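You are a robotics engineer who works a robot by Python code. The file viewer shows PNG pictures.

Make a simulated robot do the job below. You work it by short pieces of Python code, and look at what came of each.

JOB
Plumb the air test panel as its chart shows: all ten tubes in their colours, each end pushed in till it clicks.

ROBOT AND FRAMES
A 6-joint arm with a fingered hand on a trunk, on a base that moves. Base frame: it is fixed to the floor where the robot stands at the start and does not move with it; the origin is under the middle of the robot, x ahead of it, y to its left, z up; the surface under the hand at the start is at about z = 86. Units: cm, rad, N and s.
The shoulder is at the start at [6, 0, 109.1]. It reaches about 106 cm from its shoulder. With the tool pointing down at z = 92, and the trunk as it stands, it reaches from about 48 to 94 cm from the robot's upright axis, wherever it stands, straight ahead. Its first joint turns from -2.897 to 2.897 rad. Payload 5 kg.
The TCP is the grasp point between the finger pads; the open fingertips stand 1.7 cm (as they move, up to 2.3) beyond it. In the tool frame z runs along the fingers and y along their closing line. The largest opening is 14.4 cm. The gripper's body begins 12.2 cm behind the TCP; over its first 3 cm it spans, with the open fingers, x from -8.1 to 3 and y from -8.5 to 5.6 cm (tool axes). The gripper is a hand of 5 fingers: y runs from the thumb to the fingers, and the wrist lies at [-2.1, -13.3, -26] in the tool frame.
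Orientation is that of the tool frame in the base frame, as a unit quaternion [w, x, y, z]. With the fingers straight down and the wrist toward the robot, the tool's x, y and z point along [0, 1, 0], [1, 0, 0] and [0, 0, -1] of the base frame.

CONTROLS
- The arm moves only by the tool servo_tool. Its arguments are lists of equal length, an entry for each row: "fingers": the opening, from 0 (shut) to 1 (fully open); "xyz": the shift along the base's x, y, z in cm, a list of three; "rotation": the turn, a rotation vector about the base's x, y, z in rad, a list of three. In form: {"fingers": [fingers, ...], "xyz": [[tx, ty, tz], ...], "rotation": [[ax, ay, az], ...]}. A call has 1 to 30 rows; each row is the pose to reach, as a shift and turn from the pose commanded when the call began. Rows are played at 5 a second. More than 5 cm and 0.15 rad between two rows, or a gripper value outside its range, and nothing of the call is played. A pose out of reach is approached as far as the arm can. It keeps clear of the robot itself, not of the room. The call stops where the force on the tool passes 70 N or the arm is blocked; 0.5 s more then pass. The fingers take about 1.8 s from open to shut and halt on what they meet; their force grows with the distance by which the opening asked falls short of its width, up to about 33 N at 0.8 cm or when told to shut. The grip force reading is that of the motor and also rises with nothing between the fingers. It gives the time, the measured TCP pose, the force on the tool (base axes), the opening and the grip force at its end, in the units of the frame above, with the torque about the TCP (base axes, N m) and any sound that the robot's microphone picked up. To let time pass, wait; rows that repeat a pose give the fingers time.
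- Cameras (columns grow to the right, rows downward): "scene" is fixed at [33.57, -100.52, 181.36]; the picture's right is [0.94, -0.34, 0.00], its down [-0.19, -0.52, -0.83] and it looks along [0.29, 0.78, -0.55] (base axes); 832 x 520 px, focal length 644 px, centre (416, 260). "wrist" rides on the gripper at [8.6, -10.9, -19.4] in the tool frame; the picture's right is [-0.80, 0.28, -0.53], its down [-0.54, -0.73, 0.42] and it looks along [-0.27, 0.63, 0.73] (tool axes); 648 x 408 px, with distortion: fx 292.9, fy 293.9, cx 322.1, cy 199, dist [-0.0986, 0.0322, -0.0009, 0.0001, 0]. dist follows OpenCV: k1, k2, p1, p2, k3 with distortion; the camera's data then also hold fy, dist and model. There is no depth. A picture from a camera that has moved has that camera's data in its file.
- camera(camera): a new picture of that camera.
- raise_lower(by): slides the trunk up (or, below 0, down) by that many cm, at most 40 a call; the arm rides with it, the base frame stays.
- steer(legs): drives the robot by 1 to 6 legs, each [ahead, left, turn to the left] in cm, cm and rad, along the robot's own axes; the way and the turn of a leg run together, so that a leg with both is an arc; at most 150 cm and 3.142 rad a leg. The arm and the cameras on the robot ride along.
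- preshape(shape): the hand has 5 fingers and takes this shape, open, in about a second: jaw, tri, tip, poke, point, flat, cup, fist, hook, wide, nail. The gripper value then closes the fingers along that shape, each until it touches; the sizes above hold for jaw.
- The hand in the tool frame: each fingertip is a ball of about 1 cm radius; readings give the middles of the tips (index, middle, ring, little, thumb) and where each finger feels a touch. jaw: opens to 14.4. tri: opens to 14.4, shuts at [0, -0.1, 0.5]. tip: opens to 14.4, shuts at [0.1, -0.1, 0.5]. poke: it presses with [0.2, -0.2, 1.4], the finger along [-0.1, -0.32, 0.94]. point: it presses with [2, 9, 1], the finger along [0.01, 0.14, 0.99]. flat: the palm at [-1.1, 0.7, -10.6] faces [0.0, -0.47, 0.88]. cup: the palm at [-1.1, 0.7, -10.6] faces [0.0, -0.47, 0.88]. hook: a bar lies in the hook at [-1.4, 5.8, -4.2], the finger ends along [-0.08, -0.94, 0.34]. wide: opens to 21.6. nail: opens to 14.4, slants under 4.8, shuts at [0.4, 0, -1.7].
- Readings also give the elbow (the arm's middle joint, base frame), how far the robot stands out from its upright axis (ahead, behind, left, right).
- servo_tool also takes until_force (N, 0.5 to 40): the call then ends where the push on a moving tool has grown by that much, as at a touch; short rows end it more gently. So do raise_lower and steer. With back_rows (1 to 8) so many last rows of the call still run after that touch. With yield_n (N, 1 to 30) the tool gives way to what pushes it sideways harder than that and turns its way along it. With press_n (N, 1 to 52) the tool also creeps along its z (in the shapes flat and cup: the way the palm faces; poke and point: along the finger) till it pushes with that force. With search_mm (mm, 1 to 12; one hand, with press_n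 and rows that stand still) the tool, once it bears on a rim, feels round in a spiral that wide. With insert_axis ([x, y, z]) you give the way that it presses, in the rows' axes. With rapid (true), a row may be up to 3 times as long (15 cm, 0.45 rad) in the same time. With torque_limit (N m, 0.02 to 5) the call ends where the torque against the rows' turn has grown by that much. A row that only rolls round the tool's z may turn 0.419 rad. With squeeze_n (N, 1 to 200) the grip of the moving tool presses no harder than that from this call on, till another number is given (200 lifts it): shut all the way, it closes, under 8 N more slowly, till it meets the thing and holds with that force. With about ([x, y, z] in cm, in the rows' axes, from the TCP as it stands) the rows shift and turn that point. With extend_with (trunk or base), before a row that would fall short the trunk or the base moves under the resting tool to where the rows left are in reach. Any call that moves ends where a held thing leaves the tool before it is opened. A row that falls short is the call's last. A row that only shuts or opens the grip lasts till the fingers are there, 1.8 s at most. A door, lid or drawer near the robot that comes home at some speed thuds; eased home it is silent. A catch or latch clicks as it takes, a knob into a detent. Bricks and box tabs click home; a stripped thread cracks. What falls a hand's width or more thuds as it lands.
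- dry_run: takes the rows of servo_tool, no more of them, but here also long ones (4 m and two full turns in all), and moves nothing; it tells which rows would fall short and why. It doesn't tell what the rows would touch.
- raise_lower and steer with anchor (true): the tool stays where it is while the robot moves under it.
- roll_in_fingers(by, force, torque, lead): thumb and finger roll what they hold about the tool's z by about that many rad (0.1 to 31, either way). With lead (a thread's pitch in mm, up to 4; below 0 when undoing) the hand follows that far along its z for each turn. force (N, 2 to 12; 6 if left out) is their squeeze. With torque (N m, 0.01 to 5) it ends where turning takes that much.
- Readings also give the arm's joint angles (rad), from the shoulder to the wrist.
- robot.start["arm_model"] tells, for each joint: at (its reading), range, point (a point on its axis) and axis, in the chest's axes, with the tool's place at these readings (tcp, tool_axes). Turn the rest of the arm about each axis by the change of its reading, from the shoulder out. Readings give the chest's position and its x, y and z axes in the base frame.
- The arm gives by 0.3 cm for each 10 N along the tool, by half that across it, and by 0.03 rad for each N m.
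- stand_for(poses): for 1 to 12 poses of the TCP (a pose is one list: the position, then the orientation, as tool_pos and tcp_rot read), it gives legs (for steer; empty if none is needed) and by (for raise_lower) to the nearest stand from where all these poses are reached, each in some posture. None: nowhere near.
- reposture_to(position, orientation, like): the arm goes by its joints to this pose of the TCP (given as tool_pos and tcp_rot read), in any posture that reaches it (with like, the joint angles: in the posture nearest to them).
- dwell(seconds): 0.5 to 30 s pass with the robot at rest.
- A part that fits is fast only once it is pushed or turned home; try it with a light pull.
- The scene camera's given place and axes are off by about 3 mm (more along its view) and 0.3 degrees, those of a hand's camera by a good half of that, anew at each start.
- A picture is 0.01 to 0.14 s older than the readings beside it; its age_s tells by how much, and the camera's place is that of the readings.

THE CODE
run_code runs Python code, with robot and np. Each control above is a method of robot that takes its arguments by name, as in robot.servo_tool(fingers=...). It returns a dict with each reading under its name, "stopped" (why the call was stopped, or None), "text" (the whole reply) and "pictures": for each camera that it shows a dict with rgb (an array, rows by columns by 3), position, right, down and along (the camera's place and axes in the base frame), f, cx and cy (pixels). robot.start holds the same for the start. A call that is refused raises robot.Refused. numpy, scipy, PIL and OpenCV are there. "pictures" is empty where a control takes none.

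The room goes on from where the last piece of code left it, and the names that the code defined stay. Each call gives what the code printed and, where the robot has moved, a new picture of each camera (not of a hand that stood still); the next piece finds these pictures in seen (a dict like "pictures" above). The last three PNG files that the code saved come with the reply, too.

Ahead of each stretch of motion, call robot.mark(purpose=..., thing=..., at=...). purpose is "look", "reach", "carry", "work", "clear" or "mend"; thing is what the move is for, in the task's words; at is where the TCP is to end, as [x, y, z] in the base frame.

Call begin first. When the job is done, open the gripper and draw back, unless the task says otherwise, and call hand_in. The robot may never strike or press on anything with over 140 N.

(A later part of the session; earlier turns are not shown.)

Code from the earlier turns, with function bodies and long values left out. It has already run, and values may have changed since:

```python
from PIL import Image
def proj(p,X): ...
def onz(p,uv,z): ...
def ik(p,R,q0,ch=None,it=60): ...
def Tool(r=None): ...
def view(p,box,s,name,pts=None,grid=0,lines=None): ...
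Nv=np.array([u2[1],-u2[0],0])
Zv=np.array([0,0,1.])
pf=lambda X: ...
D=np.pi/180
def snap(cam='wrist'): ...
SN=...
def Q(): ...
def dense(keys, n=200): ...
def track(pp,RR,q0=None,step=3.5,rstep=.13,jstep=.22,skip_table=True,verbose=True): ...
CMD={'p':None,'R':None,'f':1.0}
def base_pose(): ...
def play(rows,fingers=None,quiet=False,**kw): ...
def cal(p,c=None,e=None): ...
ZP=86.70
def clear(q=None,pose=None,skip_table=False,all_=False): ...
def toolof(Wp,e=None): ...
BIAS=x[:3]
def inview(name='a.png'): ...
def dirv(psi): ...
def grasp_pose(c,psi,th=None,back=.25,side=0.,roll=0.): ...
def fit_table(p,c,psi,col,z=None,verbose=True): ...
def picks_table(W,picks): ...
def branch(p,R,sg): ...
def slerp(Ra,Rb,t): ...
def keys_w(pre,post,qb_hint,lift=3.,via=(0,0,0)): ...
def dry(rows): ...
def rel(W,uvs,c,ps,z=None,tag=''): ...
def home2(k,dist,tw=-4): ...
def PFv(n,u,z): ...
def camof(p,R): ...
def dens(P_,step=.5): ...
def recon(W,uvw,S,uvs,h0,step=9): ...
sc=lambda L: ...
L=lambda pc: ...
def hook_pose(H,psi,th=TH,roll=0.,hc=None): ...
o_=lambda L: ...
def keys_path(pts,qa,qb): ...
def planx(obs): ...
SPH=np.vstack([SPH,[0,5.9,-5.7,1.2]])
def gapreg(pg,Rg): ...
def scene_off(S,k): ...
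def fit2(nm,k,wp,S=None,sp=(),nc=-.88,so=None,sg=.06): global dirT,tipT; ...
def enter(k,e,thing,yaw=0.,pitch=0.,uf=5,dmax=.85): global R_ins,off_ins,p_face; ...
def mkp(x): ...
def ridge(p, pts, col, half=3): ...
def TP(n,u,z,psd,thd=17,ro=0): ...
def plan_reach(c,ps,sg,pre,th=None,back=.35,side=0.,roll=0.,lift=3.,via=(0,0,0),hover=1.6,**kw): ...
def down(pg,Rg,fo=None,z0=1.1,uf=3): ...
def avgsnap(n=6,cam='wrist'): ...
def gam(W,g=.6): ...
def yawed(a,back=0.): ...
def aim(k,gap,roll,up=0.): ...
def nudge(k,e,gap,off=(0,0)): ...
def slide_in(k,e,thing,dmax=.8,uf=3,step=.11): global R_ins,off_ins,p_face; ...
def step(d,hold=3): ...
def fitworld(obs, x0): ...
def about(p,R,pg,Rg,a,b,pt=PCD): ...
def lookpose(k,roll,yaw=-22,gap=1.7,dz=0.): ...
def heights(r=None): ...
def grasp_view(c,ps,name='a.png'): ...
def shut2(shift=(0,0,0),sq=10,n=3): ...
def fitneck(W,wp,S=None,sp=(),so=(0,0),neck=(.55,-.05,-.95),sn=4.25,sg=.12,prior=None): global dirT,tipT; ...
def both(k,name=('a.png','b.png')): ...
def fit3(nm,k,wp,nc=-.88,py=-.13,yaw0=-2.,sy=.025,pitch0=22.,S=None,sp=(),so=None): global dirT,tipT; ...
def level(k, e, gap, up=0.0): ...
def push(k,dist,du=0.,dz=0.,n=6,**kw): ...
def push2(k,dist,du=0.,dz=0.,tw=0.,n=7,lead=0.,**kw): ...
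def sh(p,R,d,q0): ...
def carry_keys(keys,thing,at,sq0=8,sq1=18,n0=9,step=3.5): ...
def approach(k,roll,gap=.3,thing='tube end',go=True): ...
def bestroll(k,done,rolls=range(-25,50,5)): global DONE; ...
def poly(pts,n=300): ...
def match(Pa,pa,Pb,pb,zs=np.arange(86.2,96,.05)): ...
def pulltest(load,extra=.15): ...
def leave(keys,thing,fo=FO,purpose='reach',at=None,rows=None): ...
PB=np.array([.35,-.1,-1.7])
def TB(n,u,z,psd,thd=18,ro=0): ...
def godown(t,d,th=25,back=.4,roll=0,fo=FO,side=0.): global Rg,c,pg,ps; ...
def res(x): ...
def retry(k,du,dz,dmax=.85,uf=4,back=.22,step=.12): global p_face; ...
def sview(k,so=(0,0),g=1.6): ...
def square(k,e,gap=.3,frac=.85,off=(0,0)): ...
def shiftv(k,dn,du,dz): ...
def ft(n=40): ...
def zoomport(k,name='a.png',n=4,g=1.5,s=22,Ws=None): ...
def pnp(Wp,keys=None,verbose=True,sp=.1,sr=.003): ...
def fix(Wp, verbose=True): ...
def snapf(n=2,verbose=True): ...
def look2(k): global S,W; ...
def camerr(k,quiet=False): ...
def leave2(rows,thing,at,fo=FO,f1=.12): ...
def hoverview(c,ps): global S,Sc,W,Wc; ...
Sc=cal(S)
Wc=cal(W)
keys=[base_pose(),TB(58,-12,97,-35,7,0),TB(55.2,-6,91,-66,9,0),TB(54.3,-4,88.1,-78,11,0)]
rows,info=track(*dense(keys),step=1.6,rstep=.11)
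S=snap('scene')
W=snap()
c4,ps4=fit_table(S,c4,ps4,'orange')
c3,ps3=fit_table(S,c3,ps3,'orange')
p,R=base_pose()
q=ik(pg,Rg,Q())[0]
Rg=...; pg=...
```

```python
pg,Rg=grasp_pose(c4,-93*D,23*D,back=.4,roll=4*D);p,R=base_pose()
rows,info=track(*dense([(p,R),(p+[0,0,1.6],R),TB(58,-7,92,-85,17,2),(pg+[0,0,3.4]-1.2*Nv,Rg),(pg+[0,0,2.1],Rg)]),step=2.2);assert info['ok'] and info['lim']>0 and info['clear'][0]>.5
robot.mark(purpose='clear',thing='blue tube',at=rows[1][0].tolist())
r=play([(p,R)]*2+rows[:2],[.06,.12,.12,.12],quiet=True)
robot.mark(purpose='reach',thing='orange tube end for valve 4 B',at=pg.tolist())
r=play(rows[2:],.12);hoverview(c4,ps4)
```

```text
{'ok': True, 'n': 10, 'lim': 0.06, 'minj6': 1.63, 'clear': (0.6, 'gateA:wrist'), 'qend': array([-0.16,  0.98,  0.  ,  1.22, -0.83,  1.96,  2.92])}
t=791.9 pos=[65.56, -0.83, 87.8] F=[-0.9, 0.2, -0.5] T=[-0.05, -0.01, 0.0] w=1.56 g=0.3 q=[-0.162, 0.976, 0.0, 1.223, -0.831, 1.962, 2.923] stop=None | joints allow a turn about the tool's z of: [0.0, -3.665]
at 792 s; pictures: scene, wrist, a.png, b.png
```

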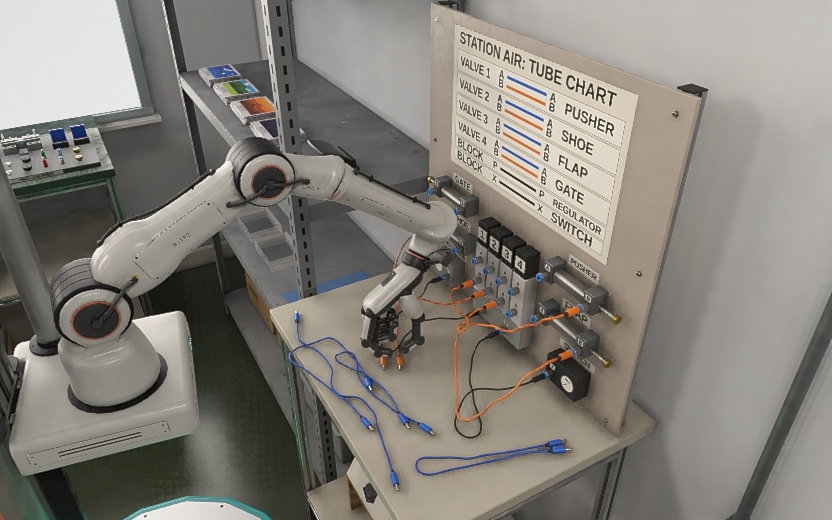

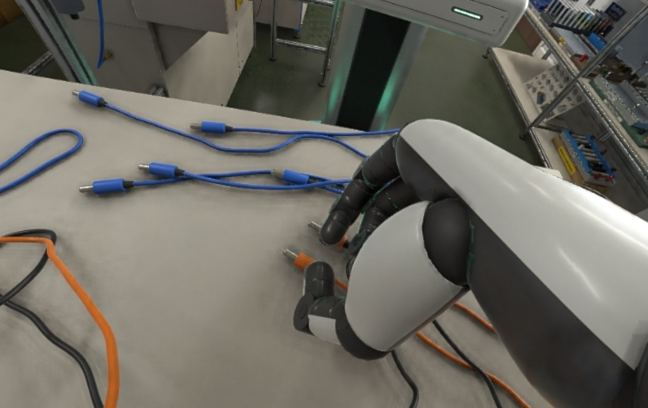

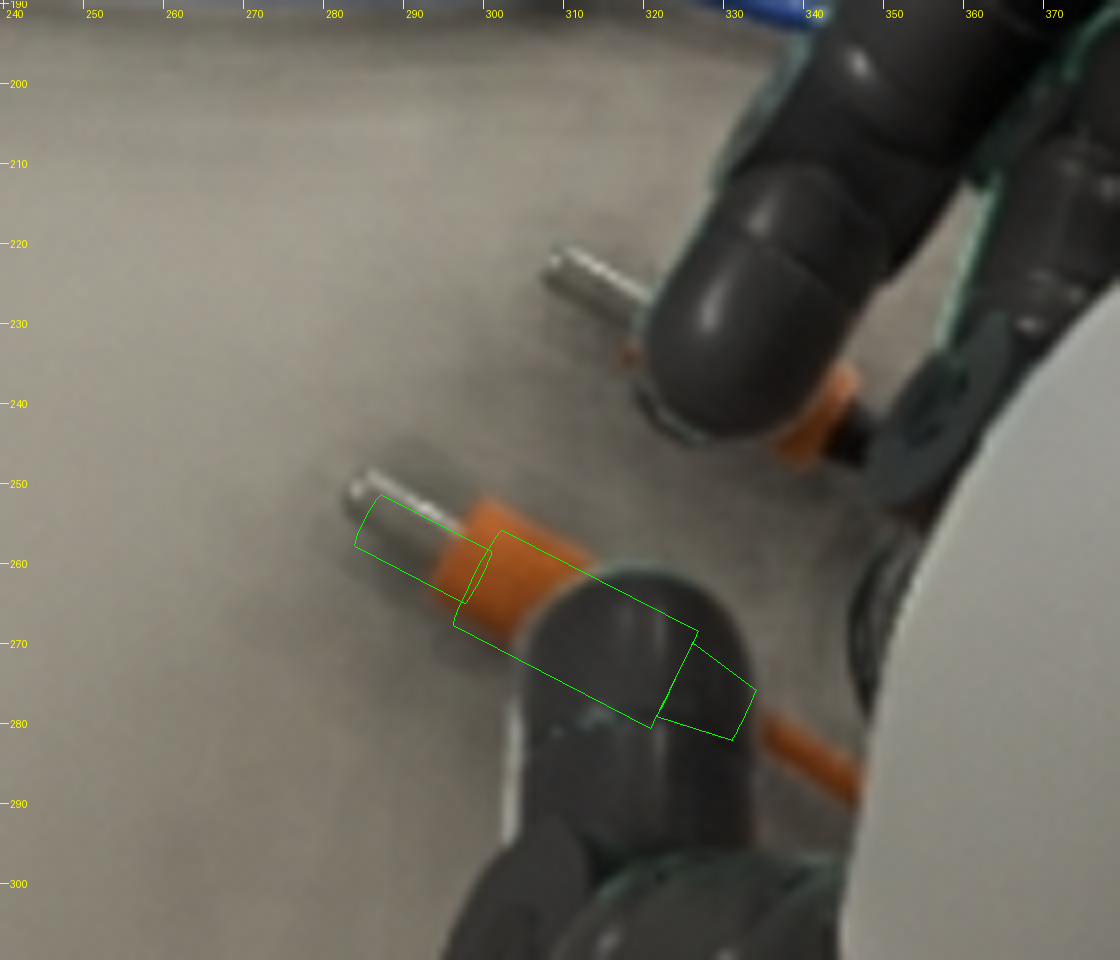

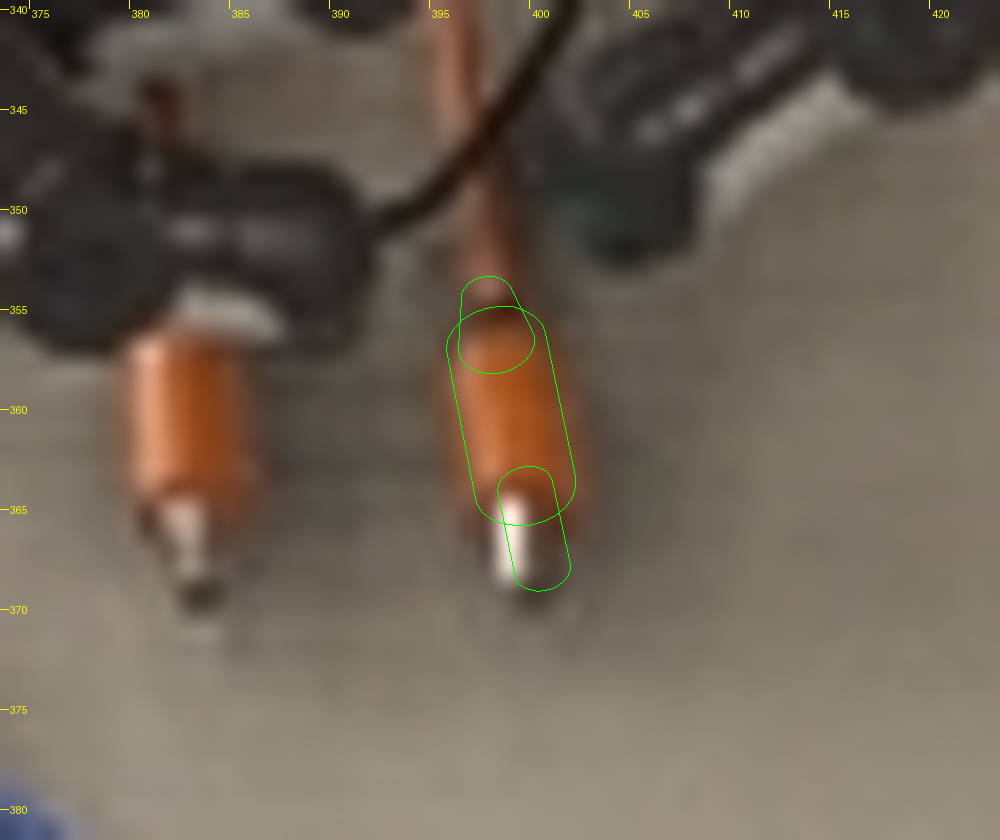

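```python
t,d=fitworld([(Wc,0,(284,250.6),.5),(Wc,1.3,(297,258),.5),(Wc,4.95,(336,280.6),.8),(Sc,0,(400.1,368.4),.5),(Sc,4.4,(398,355),.6)],[*(c4+2.45*dirv(ps4)),ps4,0])
for hd,ro_,th in ((-104,3,22),(-102,3,22),(-102,2,20),(-101,3,23)):
    pg,Rg=grasp_pose(np.r_[(t-2.45*d)[:2],ZP],hd*D,th*D,back=.4,roll=ro_*D)
    print(hd,ro_,th,[clear(ik(pg+[0,0,h],Rg,Q())[0],skip_table=True,all_=True)[:2] for h in (0,2,6)],ik(pg,Rg,Q())[0].round(2))
P0,R0=toolof(W);wr=P0+R0@np.array([-2.1,-13.3,-26]);u=proj(Sc,wr);rr=5.8*S['f']/((wr-Sc['position'])@Sc['along'])
view(S,(u[0]-50,u[1]-45,u[0]+50,u[1]+45),8,'a.png',None,10,[u+rr*np.c_[np.cos(np.linspace(0,6.3,40)),np.sin(np.linspace(0,6.3,40))]])
```

```text
tip [ 63.75 -14.41  86.89] centre [ 64.69 -12.15  86.83] psi,pitch down [-103.2   -1.3] res [-0.2 -0.2  0.5  0.5 -0.5 -0.4 -0.2 -0.1 -0.  -0.2]
-104 3 22 [[(0.7, 'parts:wrist'), (1.1, 'gateA:wrist')], [(0.6, 'gateA:wrist'), (0.7, 'parts:wrist')], [(0.7, 'parts:wrist'), (1.2, 'gateA:wrist')]] [-0.11  1.06  0.    1.12 -0.76  2.02  2.99]
-102 3 22 [[(0.9, 'gateA:wrist'), (0.9, 'parts:wrist')], [(0.5, 'gateA:wrist'), (0.9, 'parts:wrist')], [(0.9, 'parts:wrist'), (1.0, 'gateA:wrist')]] [-0.12  1.05  0.    1.13 -0.77  2.01  2.97]
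-102 2 20 [[(0.9, 'parts:wrist'), (1.4, 'gateA:wrist')], [(0.9, 'gateA:wrist'), (0.9, 'parts:wrist')], [(0.9, 'parts:wrist'), (1.6, 'gateA:wrist')]] [-0.11  1.05  0.    1.13 -0.75  2.02  2.93]
-101 3 23 [[(0.7, 'gateA:wrist'), (0.9, 'parts:wrist')], [(0.1, 'gateA:wrist'), (0.9, 'parts:wrist')], [(0.6, 'gateA:wrist'), (0.9, 'parts:wrist')]] [-0.13  1.06  0.    1.13 -0.79  2.01  2.97]
at 792 s; pictures: a.png
```

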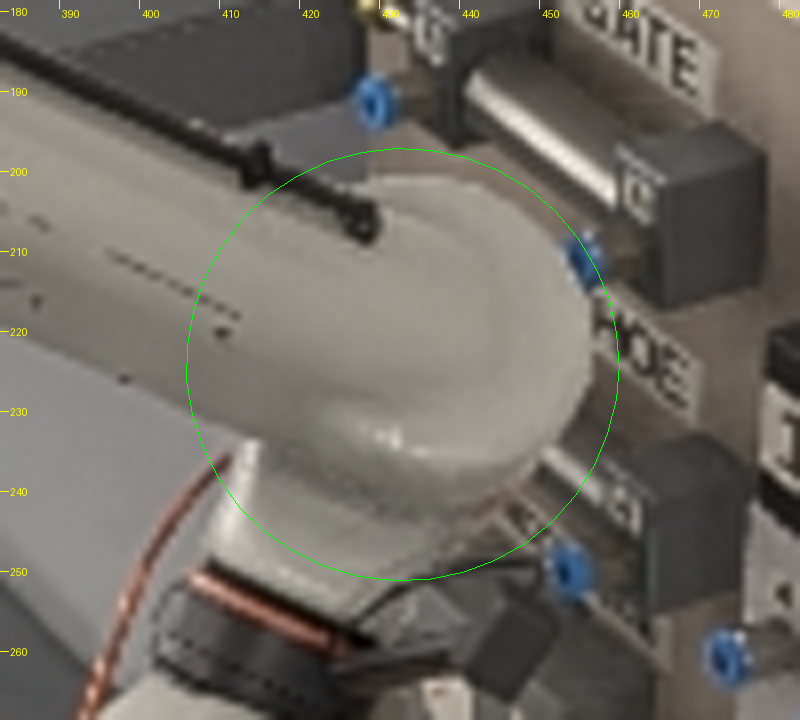

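```python
c=np.r_[(t-2.45*d)[:2],ZP];ps=-102.5*D
P0,R0=toolof(W);p,R=base_pose();off=np.clip(p+BIAS-P0,-.3,.3)*.7;off[2]=0;print(off)
pg,Rg=grasp_pose(c,ps,21.5*D,back=.4,roll=2*D);pg=pg+off
rows,info=track(*dense([(p,R),(pg+[0,0,1.4],Rg)]),step=1.2,rstep=.09);assert info['lim']>0 and info['clear'][0]>.3
r=play(rows+[(pg+[0,0,h],Rg) for h in (.85,.6,.5,.4,.35)],[.12]*len(rows)+[.12,.17,.25,.33,.34])
W=snap();view(W,(240,170,400,310),7,'b.png',None,10)
```

```text
[ 0.16 -0.01  0.  ]
{'ok': True, 'n': 4, 'lim': 0.08, 'minj6': 1.96, 'clear': (0.2, 'gateA:wrist'), 'qend': array([-0.11,  1.05,  0.  ,  1.11, -0.79,  2.07,  2.93])}
Traceback (most recent call last):
  File "code415", line 4, in <module>
    rows,info=track(*dense([(p,R),(pg+[0,0,1.4],Rg)]),step=1.2,rstep=.09);assert info['lim']>0 and info['clear'][0]>.3
                                                                                 ^^^^^^^^^^^^^^^^^^^^^^^^^^^^^^^^^^^^^
AssertionError
at 792 s; pictures: none, as the robot has not moved
```

```python
pg,Rg=grasp_pose(c,ps,20.5*D,back=.4,roll=2.5*D);pg=pg+off
rows,info=track(*dense([(p,R),(pg+[0,0,1.4],Rg)]),step=1.2,rstep=.09);assert info['lim']>0 and info['clear'][0]>.3
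r=play(rows+[(pg+[0,0,h],Rg) for h in (.85,.6,.5,.4,.35)],[.12]*len(rows)+[.12,.17,.25,.33,.34])
W=snap();view(W,(240,170,400,310),7,'b.png',None,10)
```

```text
{'ok': True, 'n': 4, 'lim': 0.07, 'minj6': 1.96, 'clear': (0.3, 'gateA:wrist'), 'qend': array([-0.11,  1.03,  0.  ,  1.13, -0.77,  2.04,  2.93])}
Traceback (most recent call last):
  File "code416", line 2, in <module>
    rows,info=track(*dense([(p,R),(pg+[0,0,1.4],Rg)]),step=1.2,rstep=.09);assert info['lim']>0 and info['clear'][0]>.3
                                                                                 ^^^^^^^^^^^^^^^^^^^^^^^^^^^^^^^^^^^^^
AssertionError
at 792 s; pictures: none, as the robot has not moved
```

```python
r=play(rows+[(pg+[0,0,h],Rg) for h in (.85,.6,.5,.4,.35)],[.12]*len(rows)+[.12,.17,.25,.33,.34])
W=snap();view(W,(240,170,400,310),7,'b.png',None,10)
```

```text
t=794.7 pos=[65.76, -0.96, 86.43] F=[1.6, -1.4, 11.4] T=[0.21, 0.51, 0.01] w=4.9 g=0.0 q=[-0.106, 1.054, 0.0, 1.107, -0.773, 2.058, 2.925] stop=None | touch: [[-0.25, 4.42, -0.83], -, -, -, -] | joints allow a turn about the tool's z of: [0.0, -3.665]
at 795 s; pictures: scene, wrist, b.png
```

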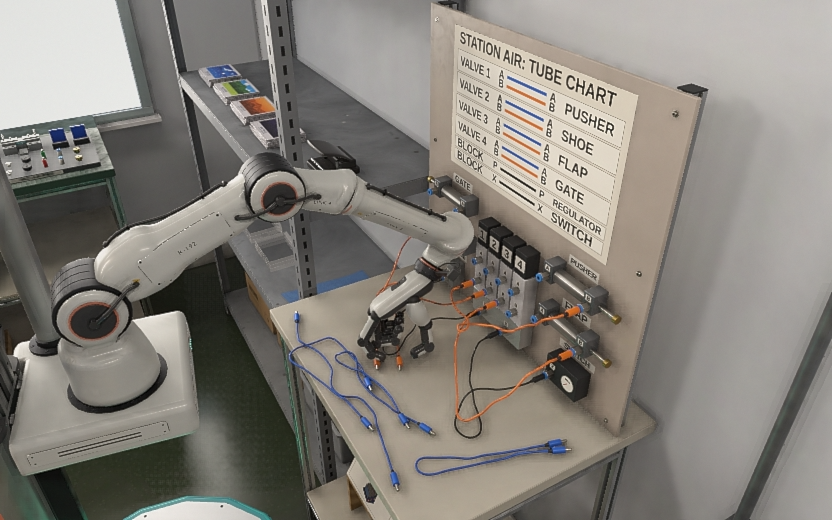

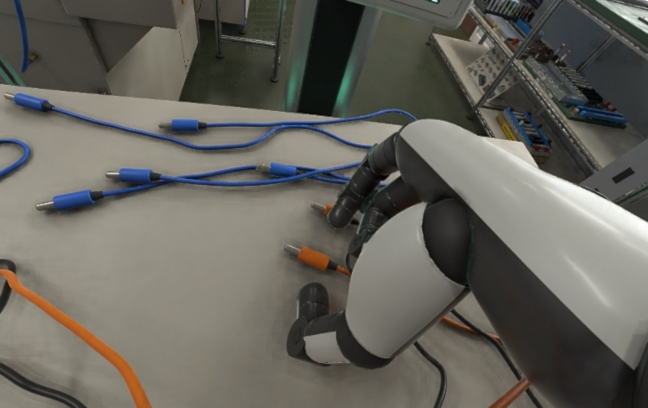

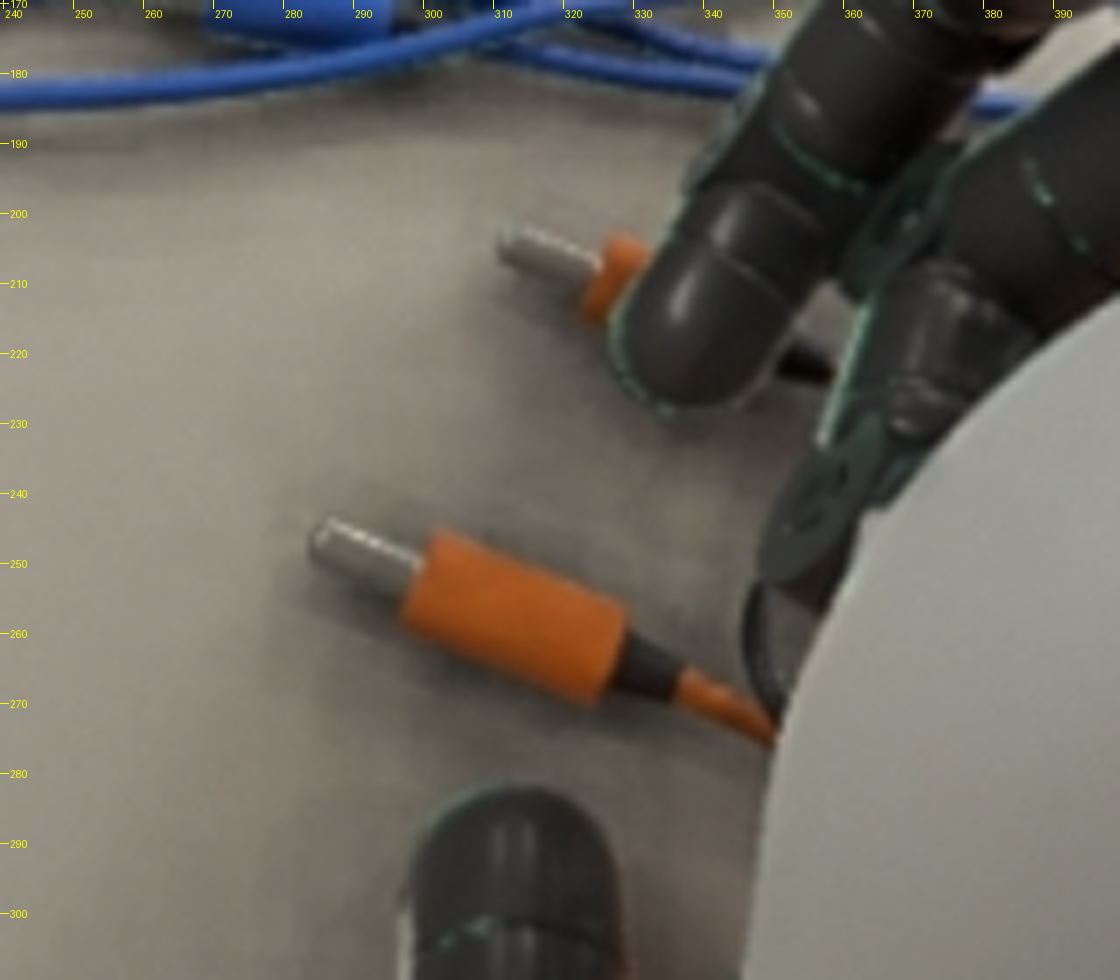

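```python
W=snap();Wc=cal(W);c,ps_=picks_table(W,[(0,(285,246)),(1.3,(299.8,252)),(3.6,(326.5,263)),(4.4,(336,267))])
P0,R0=toolof(W);Pr,Rr=Tool();print((Pr+BIAS-P0).round(2))
ps=-103.5*D;pg,Rg=grasp_pose(c,ps,20.5*D,back=.4,roll=2*D);pg=pg+off
r=play([(pg+[0,0,1.1],Rg),(pg+[0,0,1.35],Rg),(pg+[0,0,1.35],Rg),(pg+[0,0,1.25],Rg)],[.34,.27,.17,.12])
r=down(pg,Rg,fo=.12);W=grasp_view(c,ps)
```

```text
plug [65.72 -1.43 86.7 ] psi -104.1 scale 1.00
[ 0.03  0.14 -0.15]
t=797.2 pos=[65.65, -0.95, 86.98] F=[0.6, 0.4, -0.5] T=[-0.01, 0.01, 0.01] w=2.12 g=0.1 q=[-0.103, 1.038, 0.0, 1.122, -0.766, 2.054, 2.939] stop=None | joints allow a turn about the tool's z of: [0.0, -3.665]
t=798.7 pos=[65.56, -1.07, 86.17] F=[0.6, 0.7, 0.5] T=[0.06, 0.0, 0.01] w=1.7 g=0.0 q=[-0.103, 1.051, 0.0, 1.119, -0.759, 2.042, 2.944] stop=stopped in row 5: the force on the tool changed by as much as was asked; the commanded pose now lies on the row's line, as far along as the tool got | joints allow a turn about the tool's z of: [0.0, -3.665] | stopped in row 5: the force on the tool changed by as much as was asked; the commanded pose now lies on the row's line, as far along as the tool got
ball heights [1.69, 1.94]
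at 799 s; pictures: scene, wrist, a.png
```

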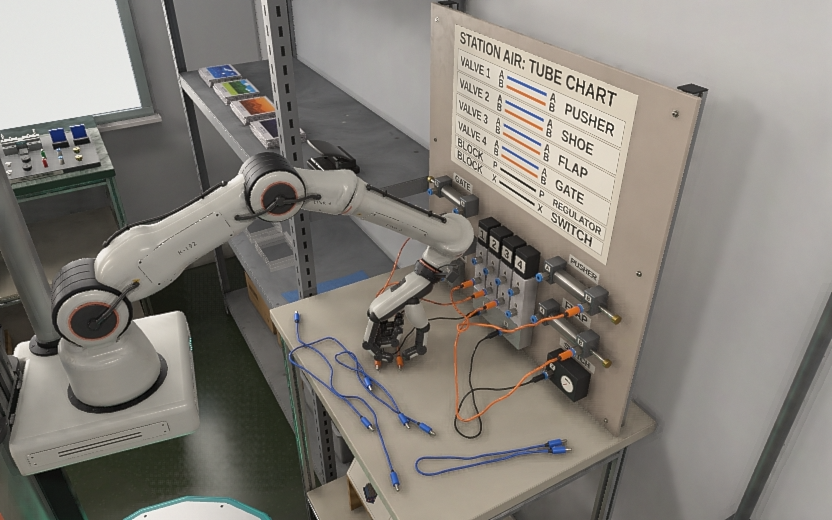

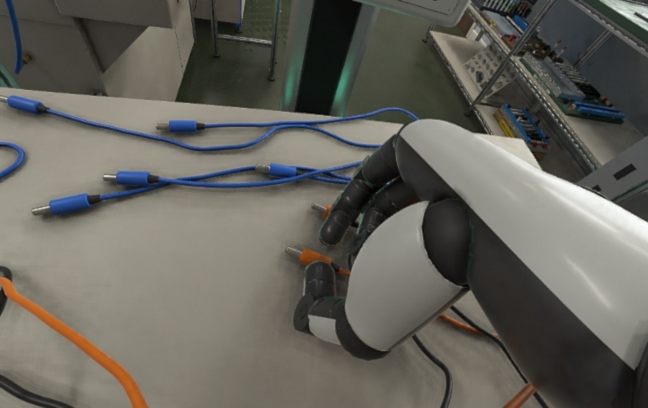

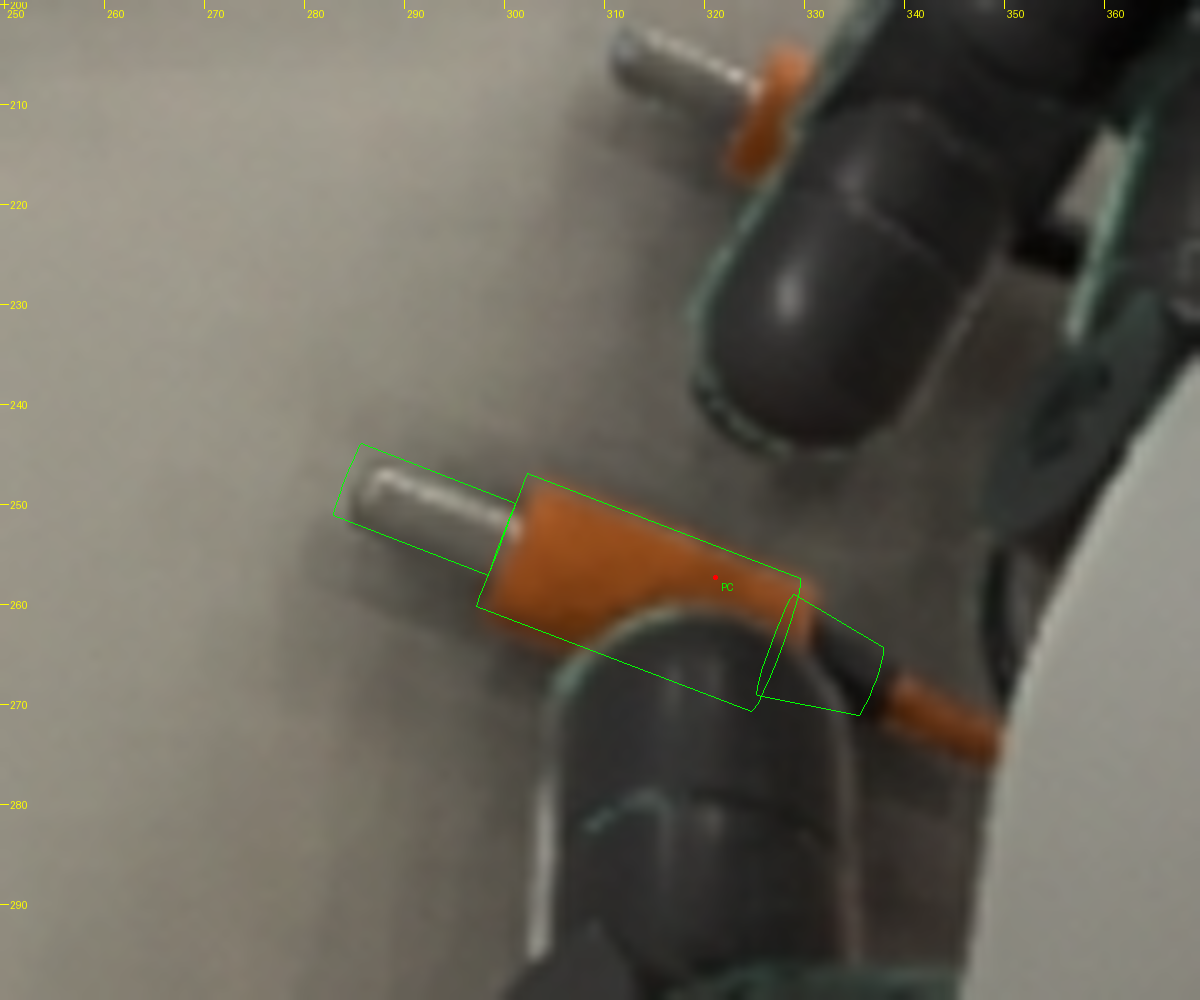

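```python
Wc=cal(W);c,ps_=picks_table(W,[(0,(285.5,248.6)),(1.3,(300.3,254.8)),(4.4,(337.5,269))]);d=dirv(ps_)
for uv in [(311.5,205),(325.5,211),(352,223),(348.5,262)]: X=onz(Wc,uv,ZP)-c;print(uv,'along %.2f left %.2f'%(X@d,X@np.cross(Zv,d)))
P0,R0=toolof(W);print('ball along',(P0+R0@PB-c)@d,'left',(P0+R0@PB-c)@np.cross(Zv,d))
S=snap('scene');view(S,(360,320,440,385),14,'b.png',None,10)
```

```text
plug [65.81 -1.35 86.7 ] psi -103.9 scale 1.00
(311.5, 205) along 1.85 left -4.76
(325.5, 211) along 0.52 left -4.70
(352, 223) along -2.01 left -4.54
(348.5, 262) along -2.64 left -0.92
ball along -0.6125544266769851 left -0.25867515080180054
at 799 s; pictures: b.png
```

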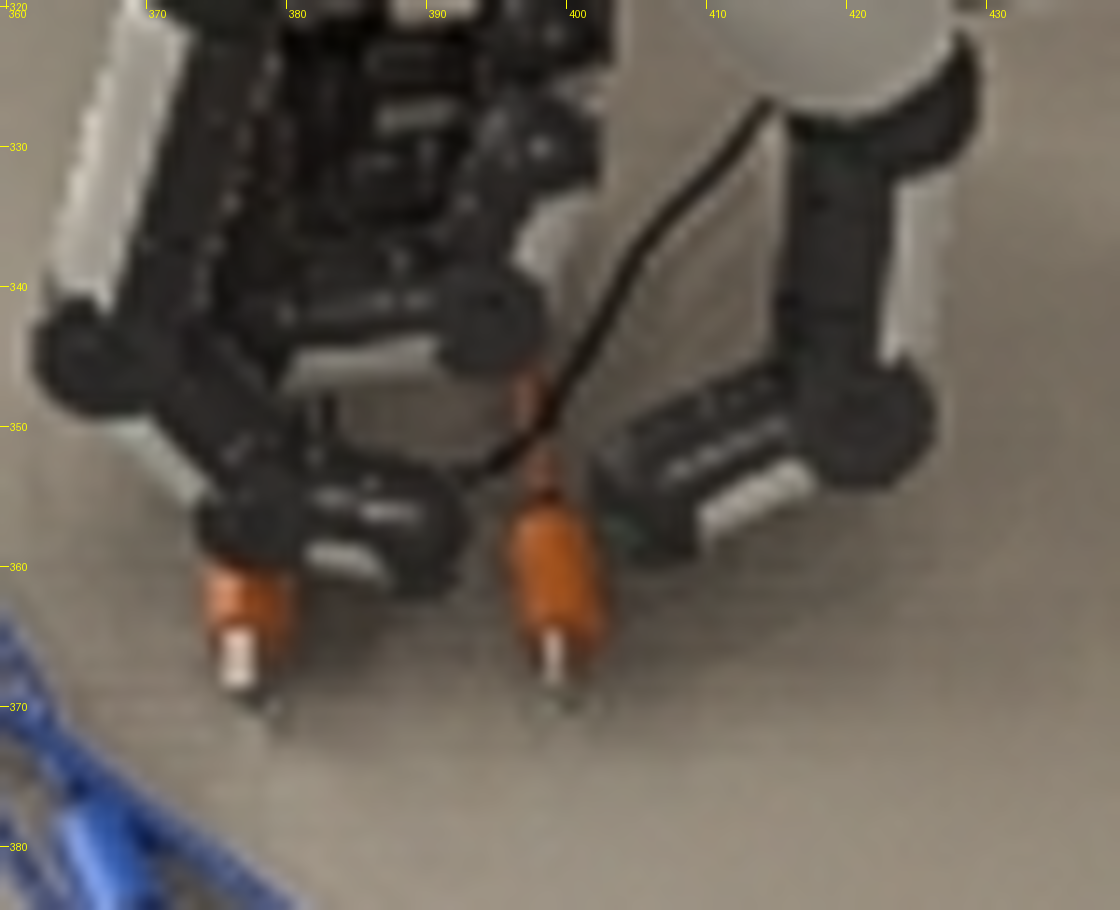

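```python
robot.mark(purpose='mend',thing='neighbour plug in the way of the orange tube end',at=pg.tolist())
p,R=Tool();CMD['p']=None
r=play([(p+[0,0,-.08],R),(p+[0,0,-.08],R),(p+[0,0,-.05],R),(p+[0,0,0],R)],[.18,.26,.33,.37])
ps=-103.5*D;pg,Rg=grasp_pose(c,ps,20.5*D,back=.4,roll=1*D,side=.25);pg=pg+off*.5
r=play([(pg+[0,0,1.25],Rg),(pg+[0,0,1.4],Rg),(pg+[0,0,1.35],Rg),(pg+[0,0,1.25],Rg)],[.37,.28,.17,.125])
robot.mark(purpose='reach',thing='orange tube end for valve 4 B',at=pg.tolist())
r=down(pg,Rg,fo=.125);W=grasp_view(c,ps)
S=snap('scene');view(S,(360,320,440,385),14,'b.png',None,10)
```

```text
t=801.3 pos=[65.59, -1.06, 86.35] F=[0.5, 0.6, 3.8] T=[0.0, 0.13, -0.02] w=5.41 g=0.1 q=[-0.101, 1.052, 0.0, 1.114, -0.763, 2.053, 2.937] stop=None | touch: [[-0.52, 4.23, -0.5], -, -, -, -] | joints allow a turn about the tool's z of: [0.0, -3.665]
t=803.7 pos=[65.94, -1.17, 87.01] F=[0.6, -0.8, -0.6] T=[0.01, 0.01, 0.0] w=2.13 g=1.1 q=[-0.098, 1.068, 0.0, 1.072, -0.798, 2.114, 2.894] stop=None | joints allow a turn about the tool's z of: [0.0, -3.665]
t=805.9 pos=[66.02, -1.21, 85.44] F=[-0.8, 0.5, 0.9] T=[-0.01, 0.01, 0.02] w=1.81 g=0.1 q=[-0.098, 1.094, 0.0, 1.063, -0.782, 2.087, 2.909] stop=stopped in row 9: the force on the tool changed by as much as was asked; the commanded pose now lies on the row's line, as far along as the tool got | touch: [[-0.18, 1.17, -0.71], -, -, -, -] | joints allow a turn about the tool's z of: [0.0, -3.665] | stopped in row 9: the force on the tool changed by as much as was asked; the commanded pose now lies on the row's line, as far along as the tool got
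ball heights [0.94, 1.16]
at 806 s; pictures: scene, wrist, a.png, b.png
```

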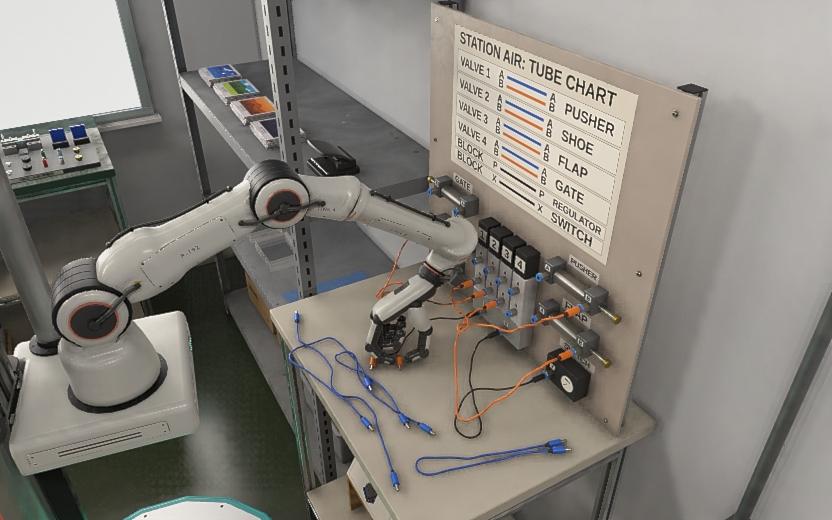

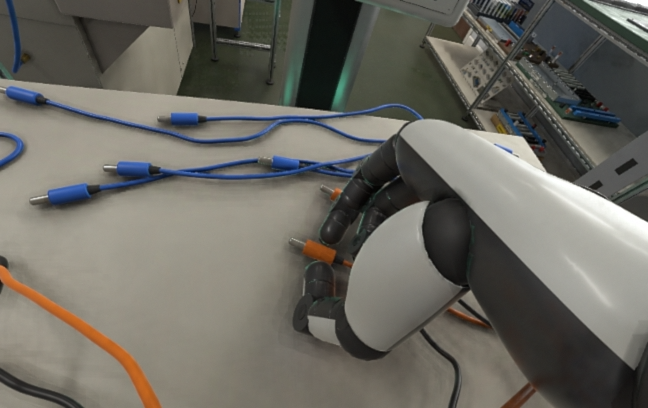

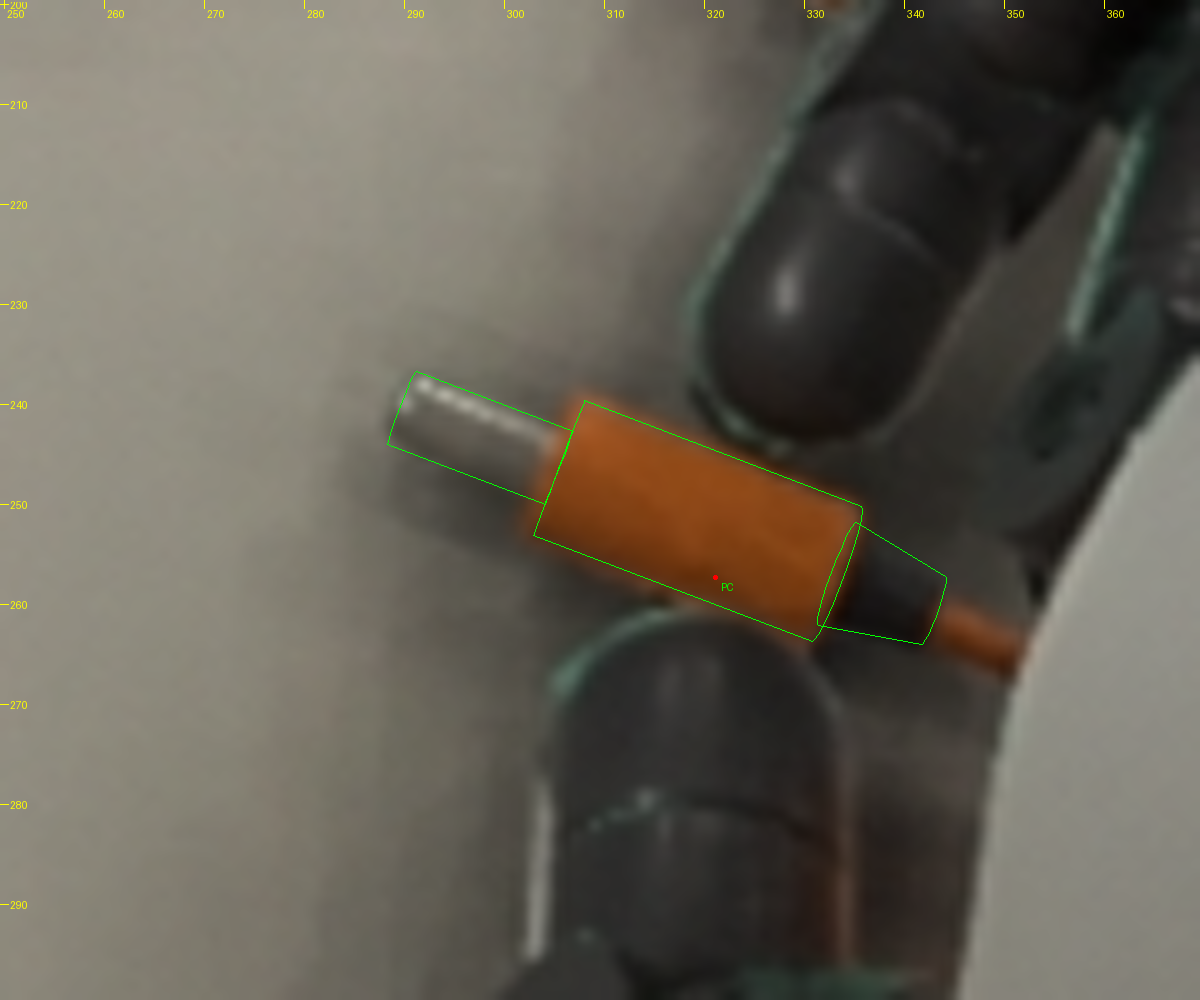

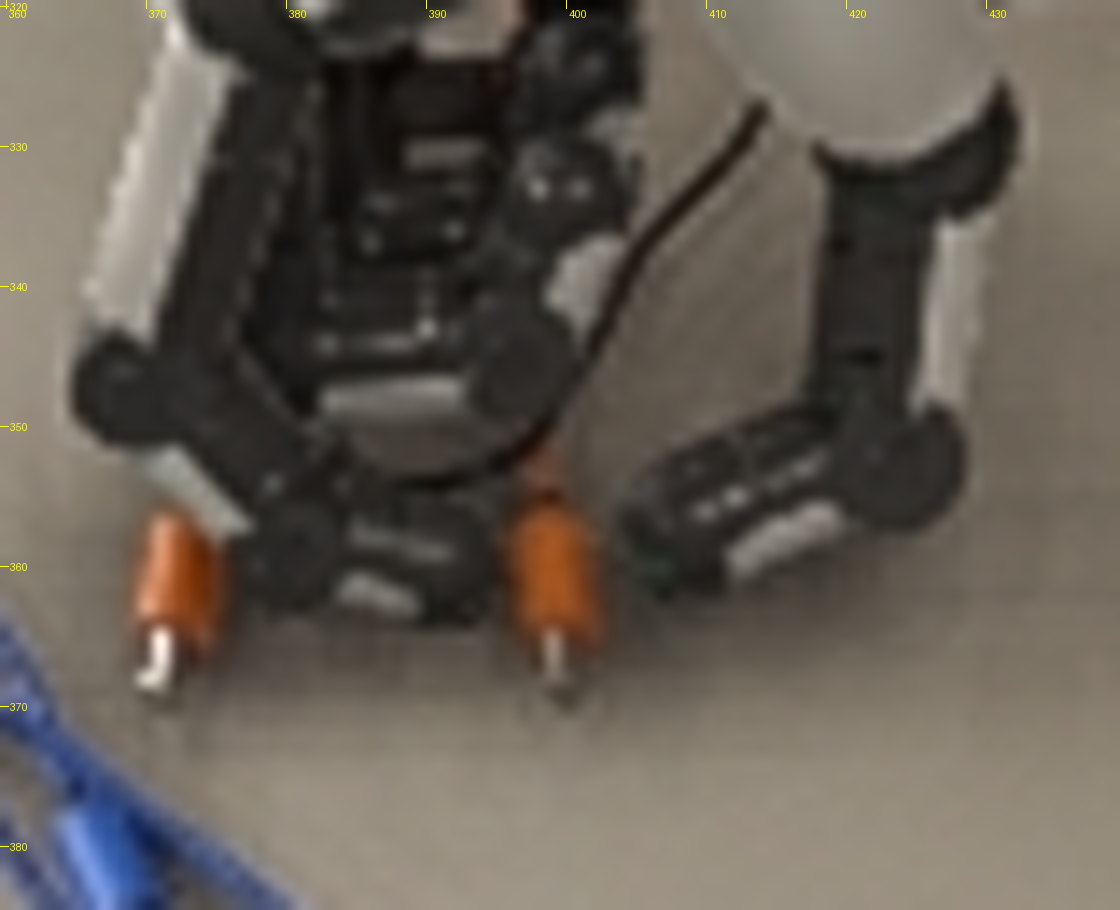

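```python
r=shut2(shift=-.13*dirv(ps)-.15*np.cross(Zv,dirv(ps)),sq=6,n=3)
tipT=np.array([3.0,-.15,-.1]);dirT=np.array([np.cos(20*D),0,np.sin(20*D)]);W=inview('a.png');k='4B'
for ro_ in (15,20,25,30):
    q=branch(*aim(k,-1.7,ro_),1);print(ro_,q.round(2),clear(q,skip_table=True,all_=True)[:4])
    lp=lookpose(k,ro_,yaw=-24,gap=3.8,dz=3);q=branch(*lp,1);print('   look',q.round(2),clear(q,skip_table=True,all_=True)[:2])
```

```text
t=807.0 pos=[65.89, -1.11, 85.51] F=[-0.3, 0.6, 0.2] T=[-0.04, 0.01, 0.0] w=0.71 g=5.5 q=[-0.099, 1.091, 0.0, 1.068, -0.778, 2.084, 2.913] stop=None | mean force: [0.13, -0.06, 0.22] | touch: [[0.27, 0.43, -1.4], -, -, -, [0.25, -0.68, -1.43]] | joints allow a turn about the tool's z of: [0.0, -3.665]
[[0.49, 1.16, -1.65], [-1.21, -0.45, -6.91], [-3.54, -0.99, -8.07], [-5.14, -1.14, -9.03], [0.31, -1.54, -1.8]]
15 [ 0.04  0.68  0.    1.42 -0.73  0.85  1.62] [(0.7, '3B:thb2'), (1.3, 'flapA:kn1'), (1.8, '3A:thb3'), (2.4, 'parts:idx')]
   look [-0.03  0.58  0.    1.51 -0.88  1.13  2.02] [(4.2, '3B:thb'), (4.6, '3A:thb2')]
20 [ 0.08  0.69  0.    1.4  -0.58  0.85  1.5 ] [(1.1, '3B:thb2'), (1.1, 'flapA:kn1'), (1.8, '3A:thb2'), (2.4, 'parts:idx')]
   look [ 0.01  0.56  0.    1.53 -0.77  1.07  1.97] [(4.3, '3B:thb'), (4.6, '3A:thb2')]
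25 [ 0.11  0.7   0.    1.37 -0.44  0.87  1.38] [(1.0, 'flapA:kn1'), (1.5, '3B:thb2'), (1.6, '3A:thb2'), (2.4, '4A:thb3')]
   look [ 0.04  0.54  0.    1.55 -0.65  1.    1.92] [(4.5, '3B:thb'), (4.8, '3A:thb2')]
30 [ 0.15  0.72  0.    1.34 -0.32  0.91  1.26] [(1.0, 'flapA:kn1'), (1.5, '3A:thb2'), (1.9, '3B:thb2'), (2.3, '4A:thb3')]
   look [ 0.08  0.53  0.    1.56 -0.52  0.95  1.85] [(4.6, '3B:thb'), (4.9, '3A:thb2')]
at 807 s; pictures: scene, wrist, a.png
```

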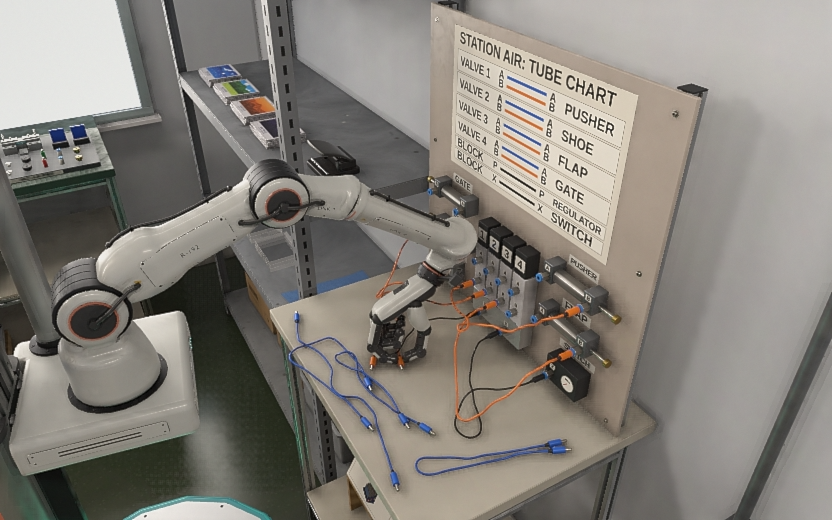

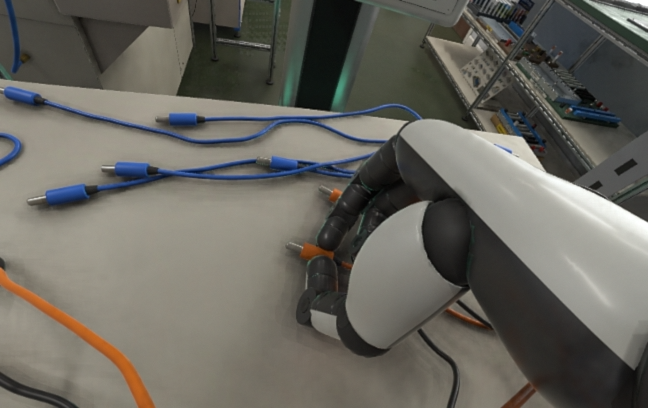

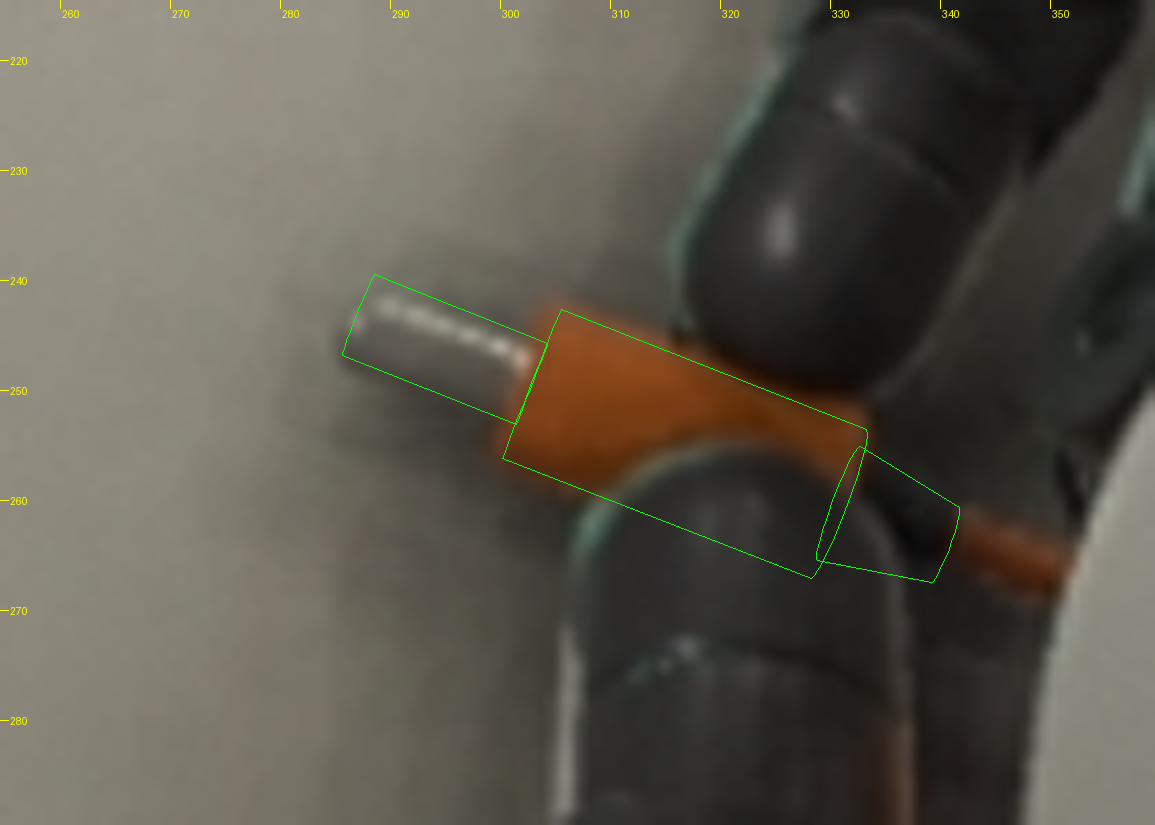

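```python
import inspect
S=snap('scene');W=snap()
Image.fromarray(S['rgb']).resize((1664,1040),Image.LANCZOS).save('a.png')
Image.fromarray(W['rgb']).resize((1296,816),Image.LANCZOS).save('b.png')
print(Tool(),Q(),pf(Tool()[0]))
```

```text
(array([65.89, -1.11, 85.51]), array([[-0.23, -0.97, -0.07],
       [-0.91,  0.24, -0.35],
       [ 0.35, -0.02, -0.94]])) [-0.1   1.09  0.    1.07 -0.78  2.08  2.91] [ 64.81 -11.94  85.51]
at 807 s; pictures: a.png, b.png
```

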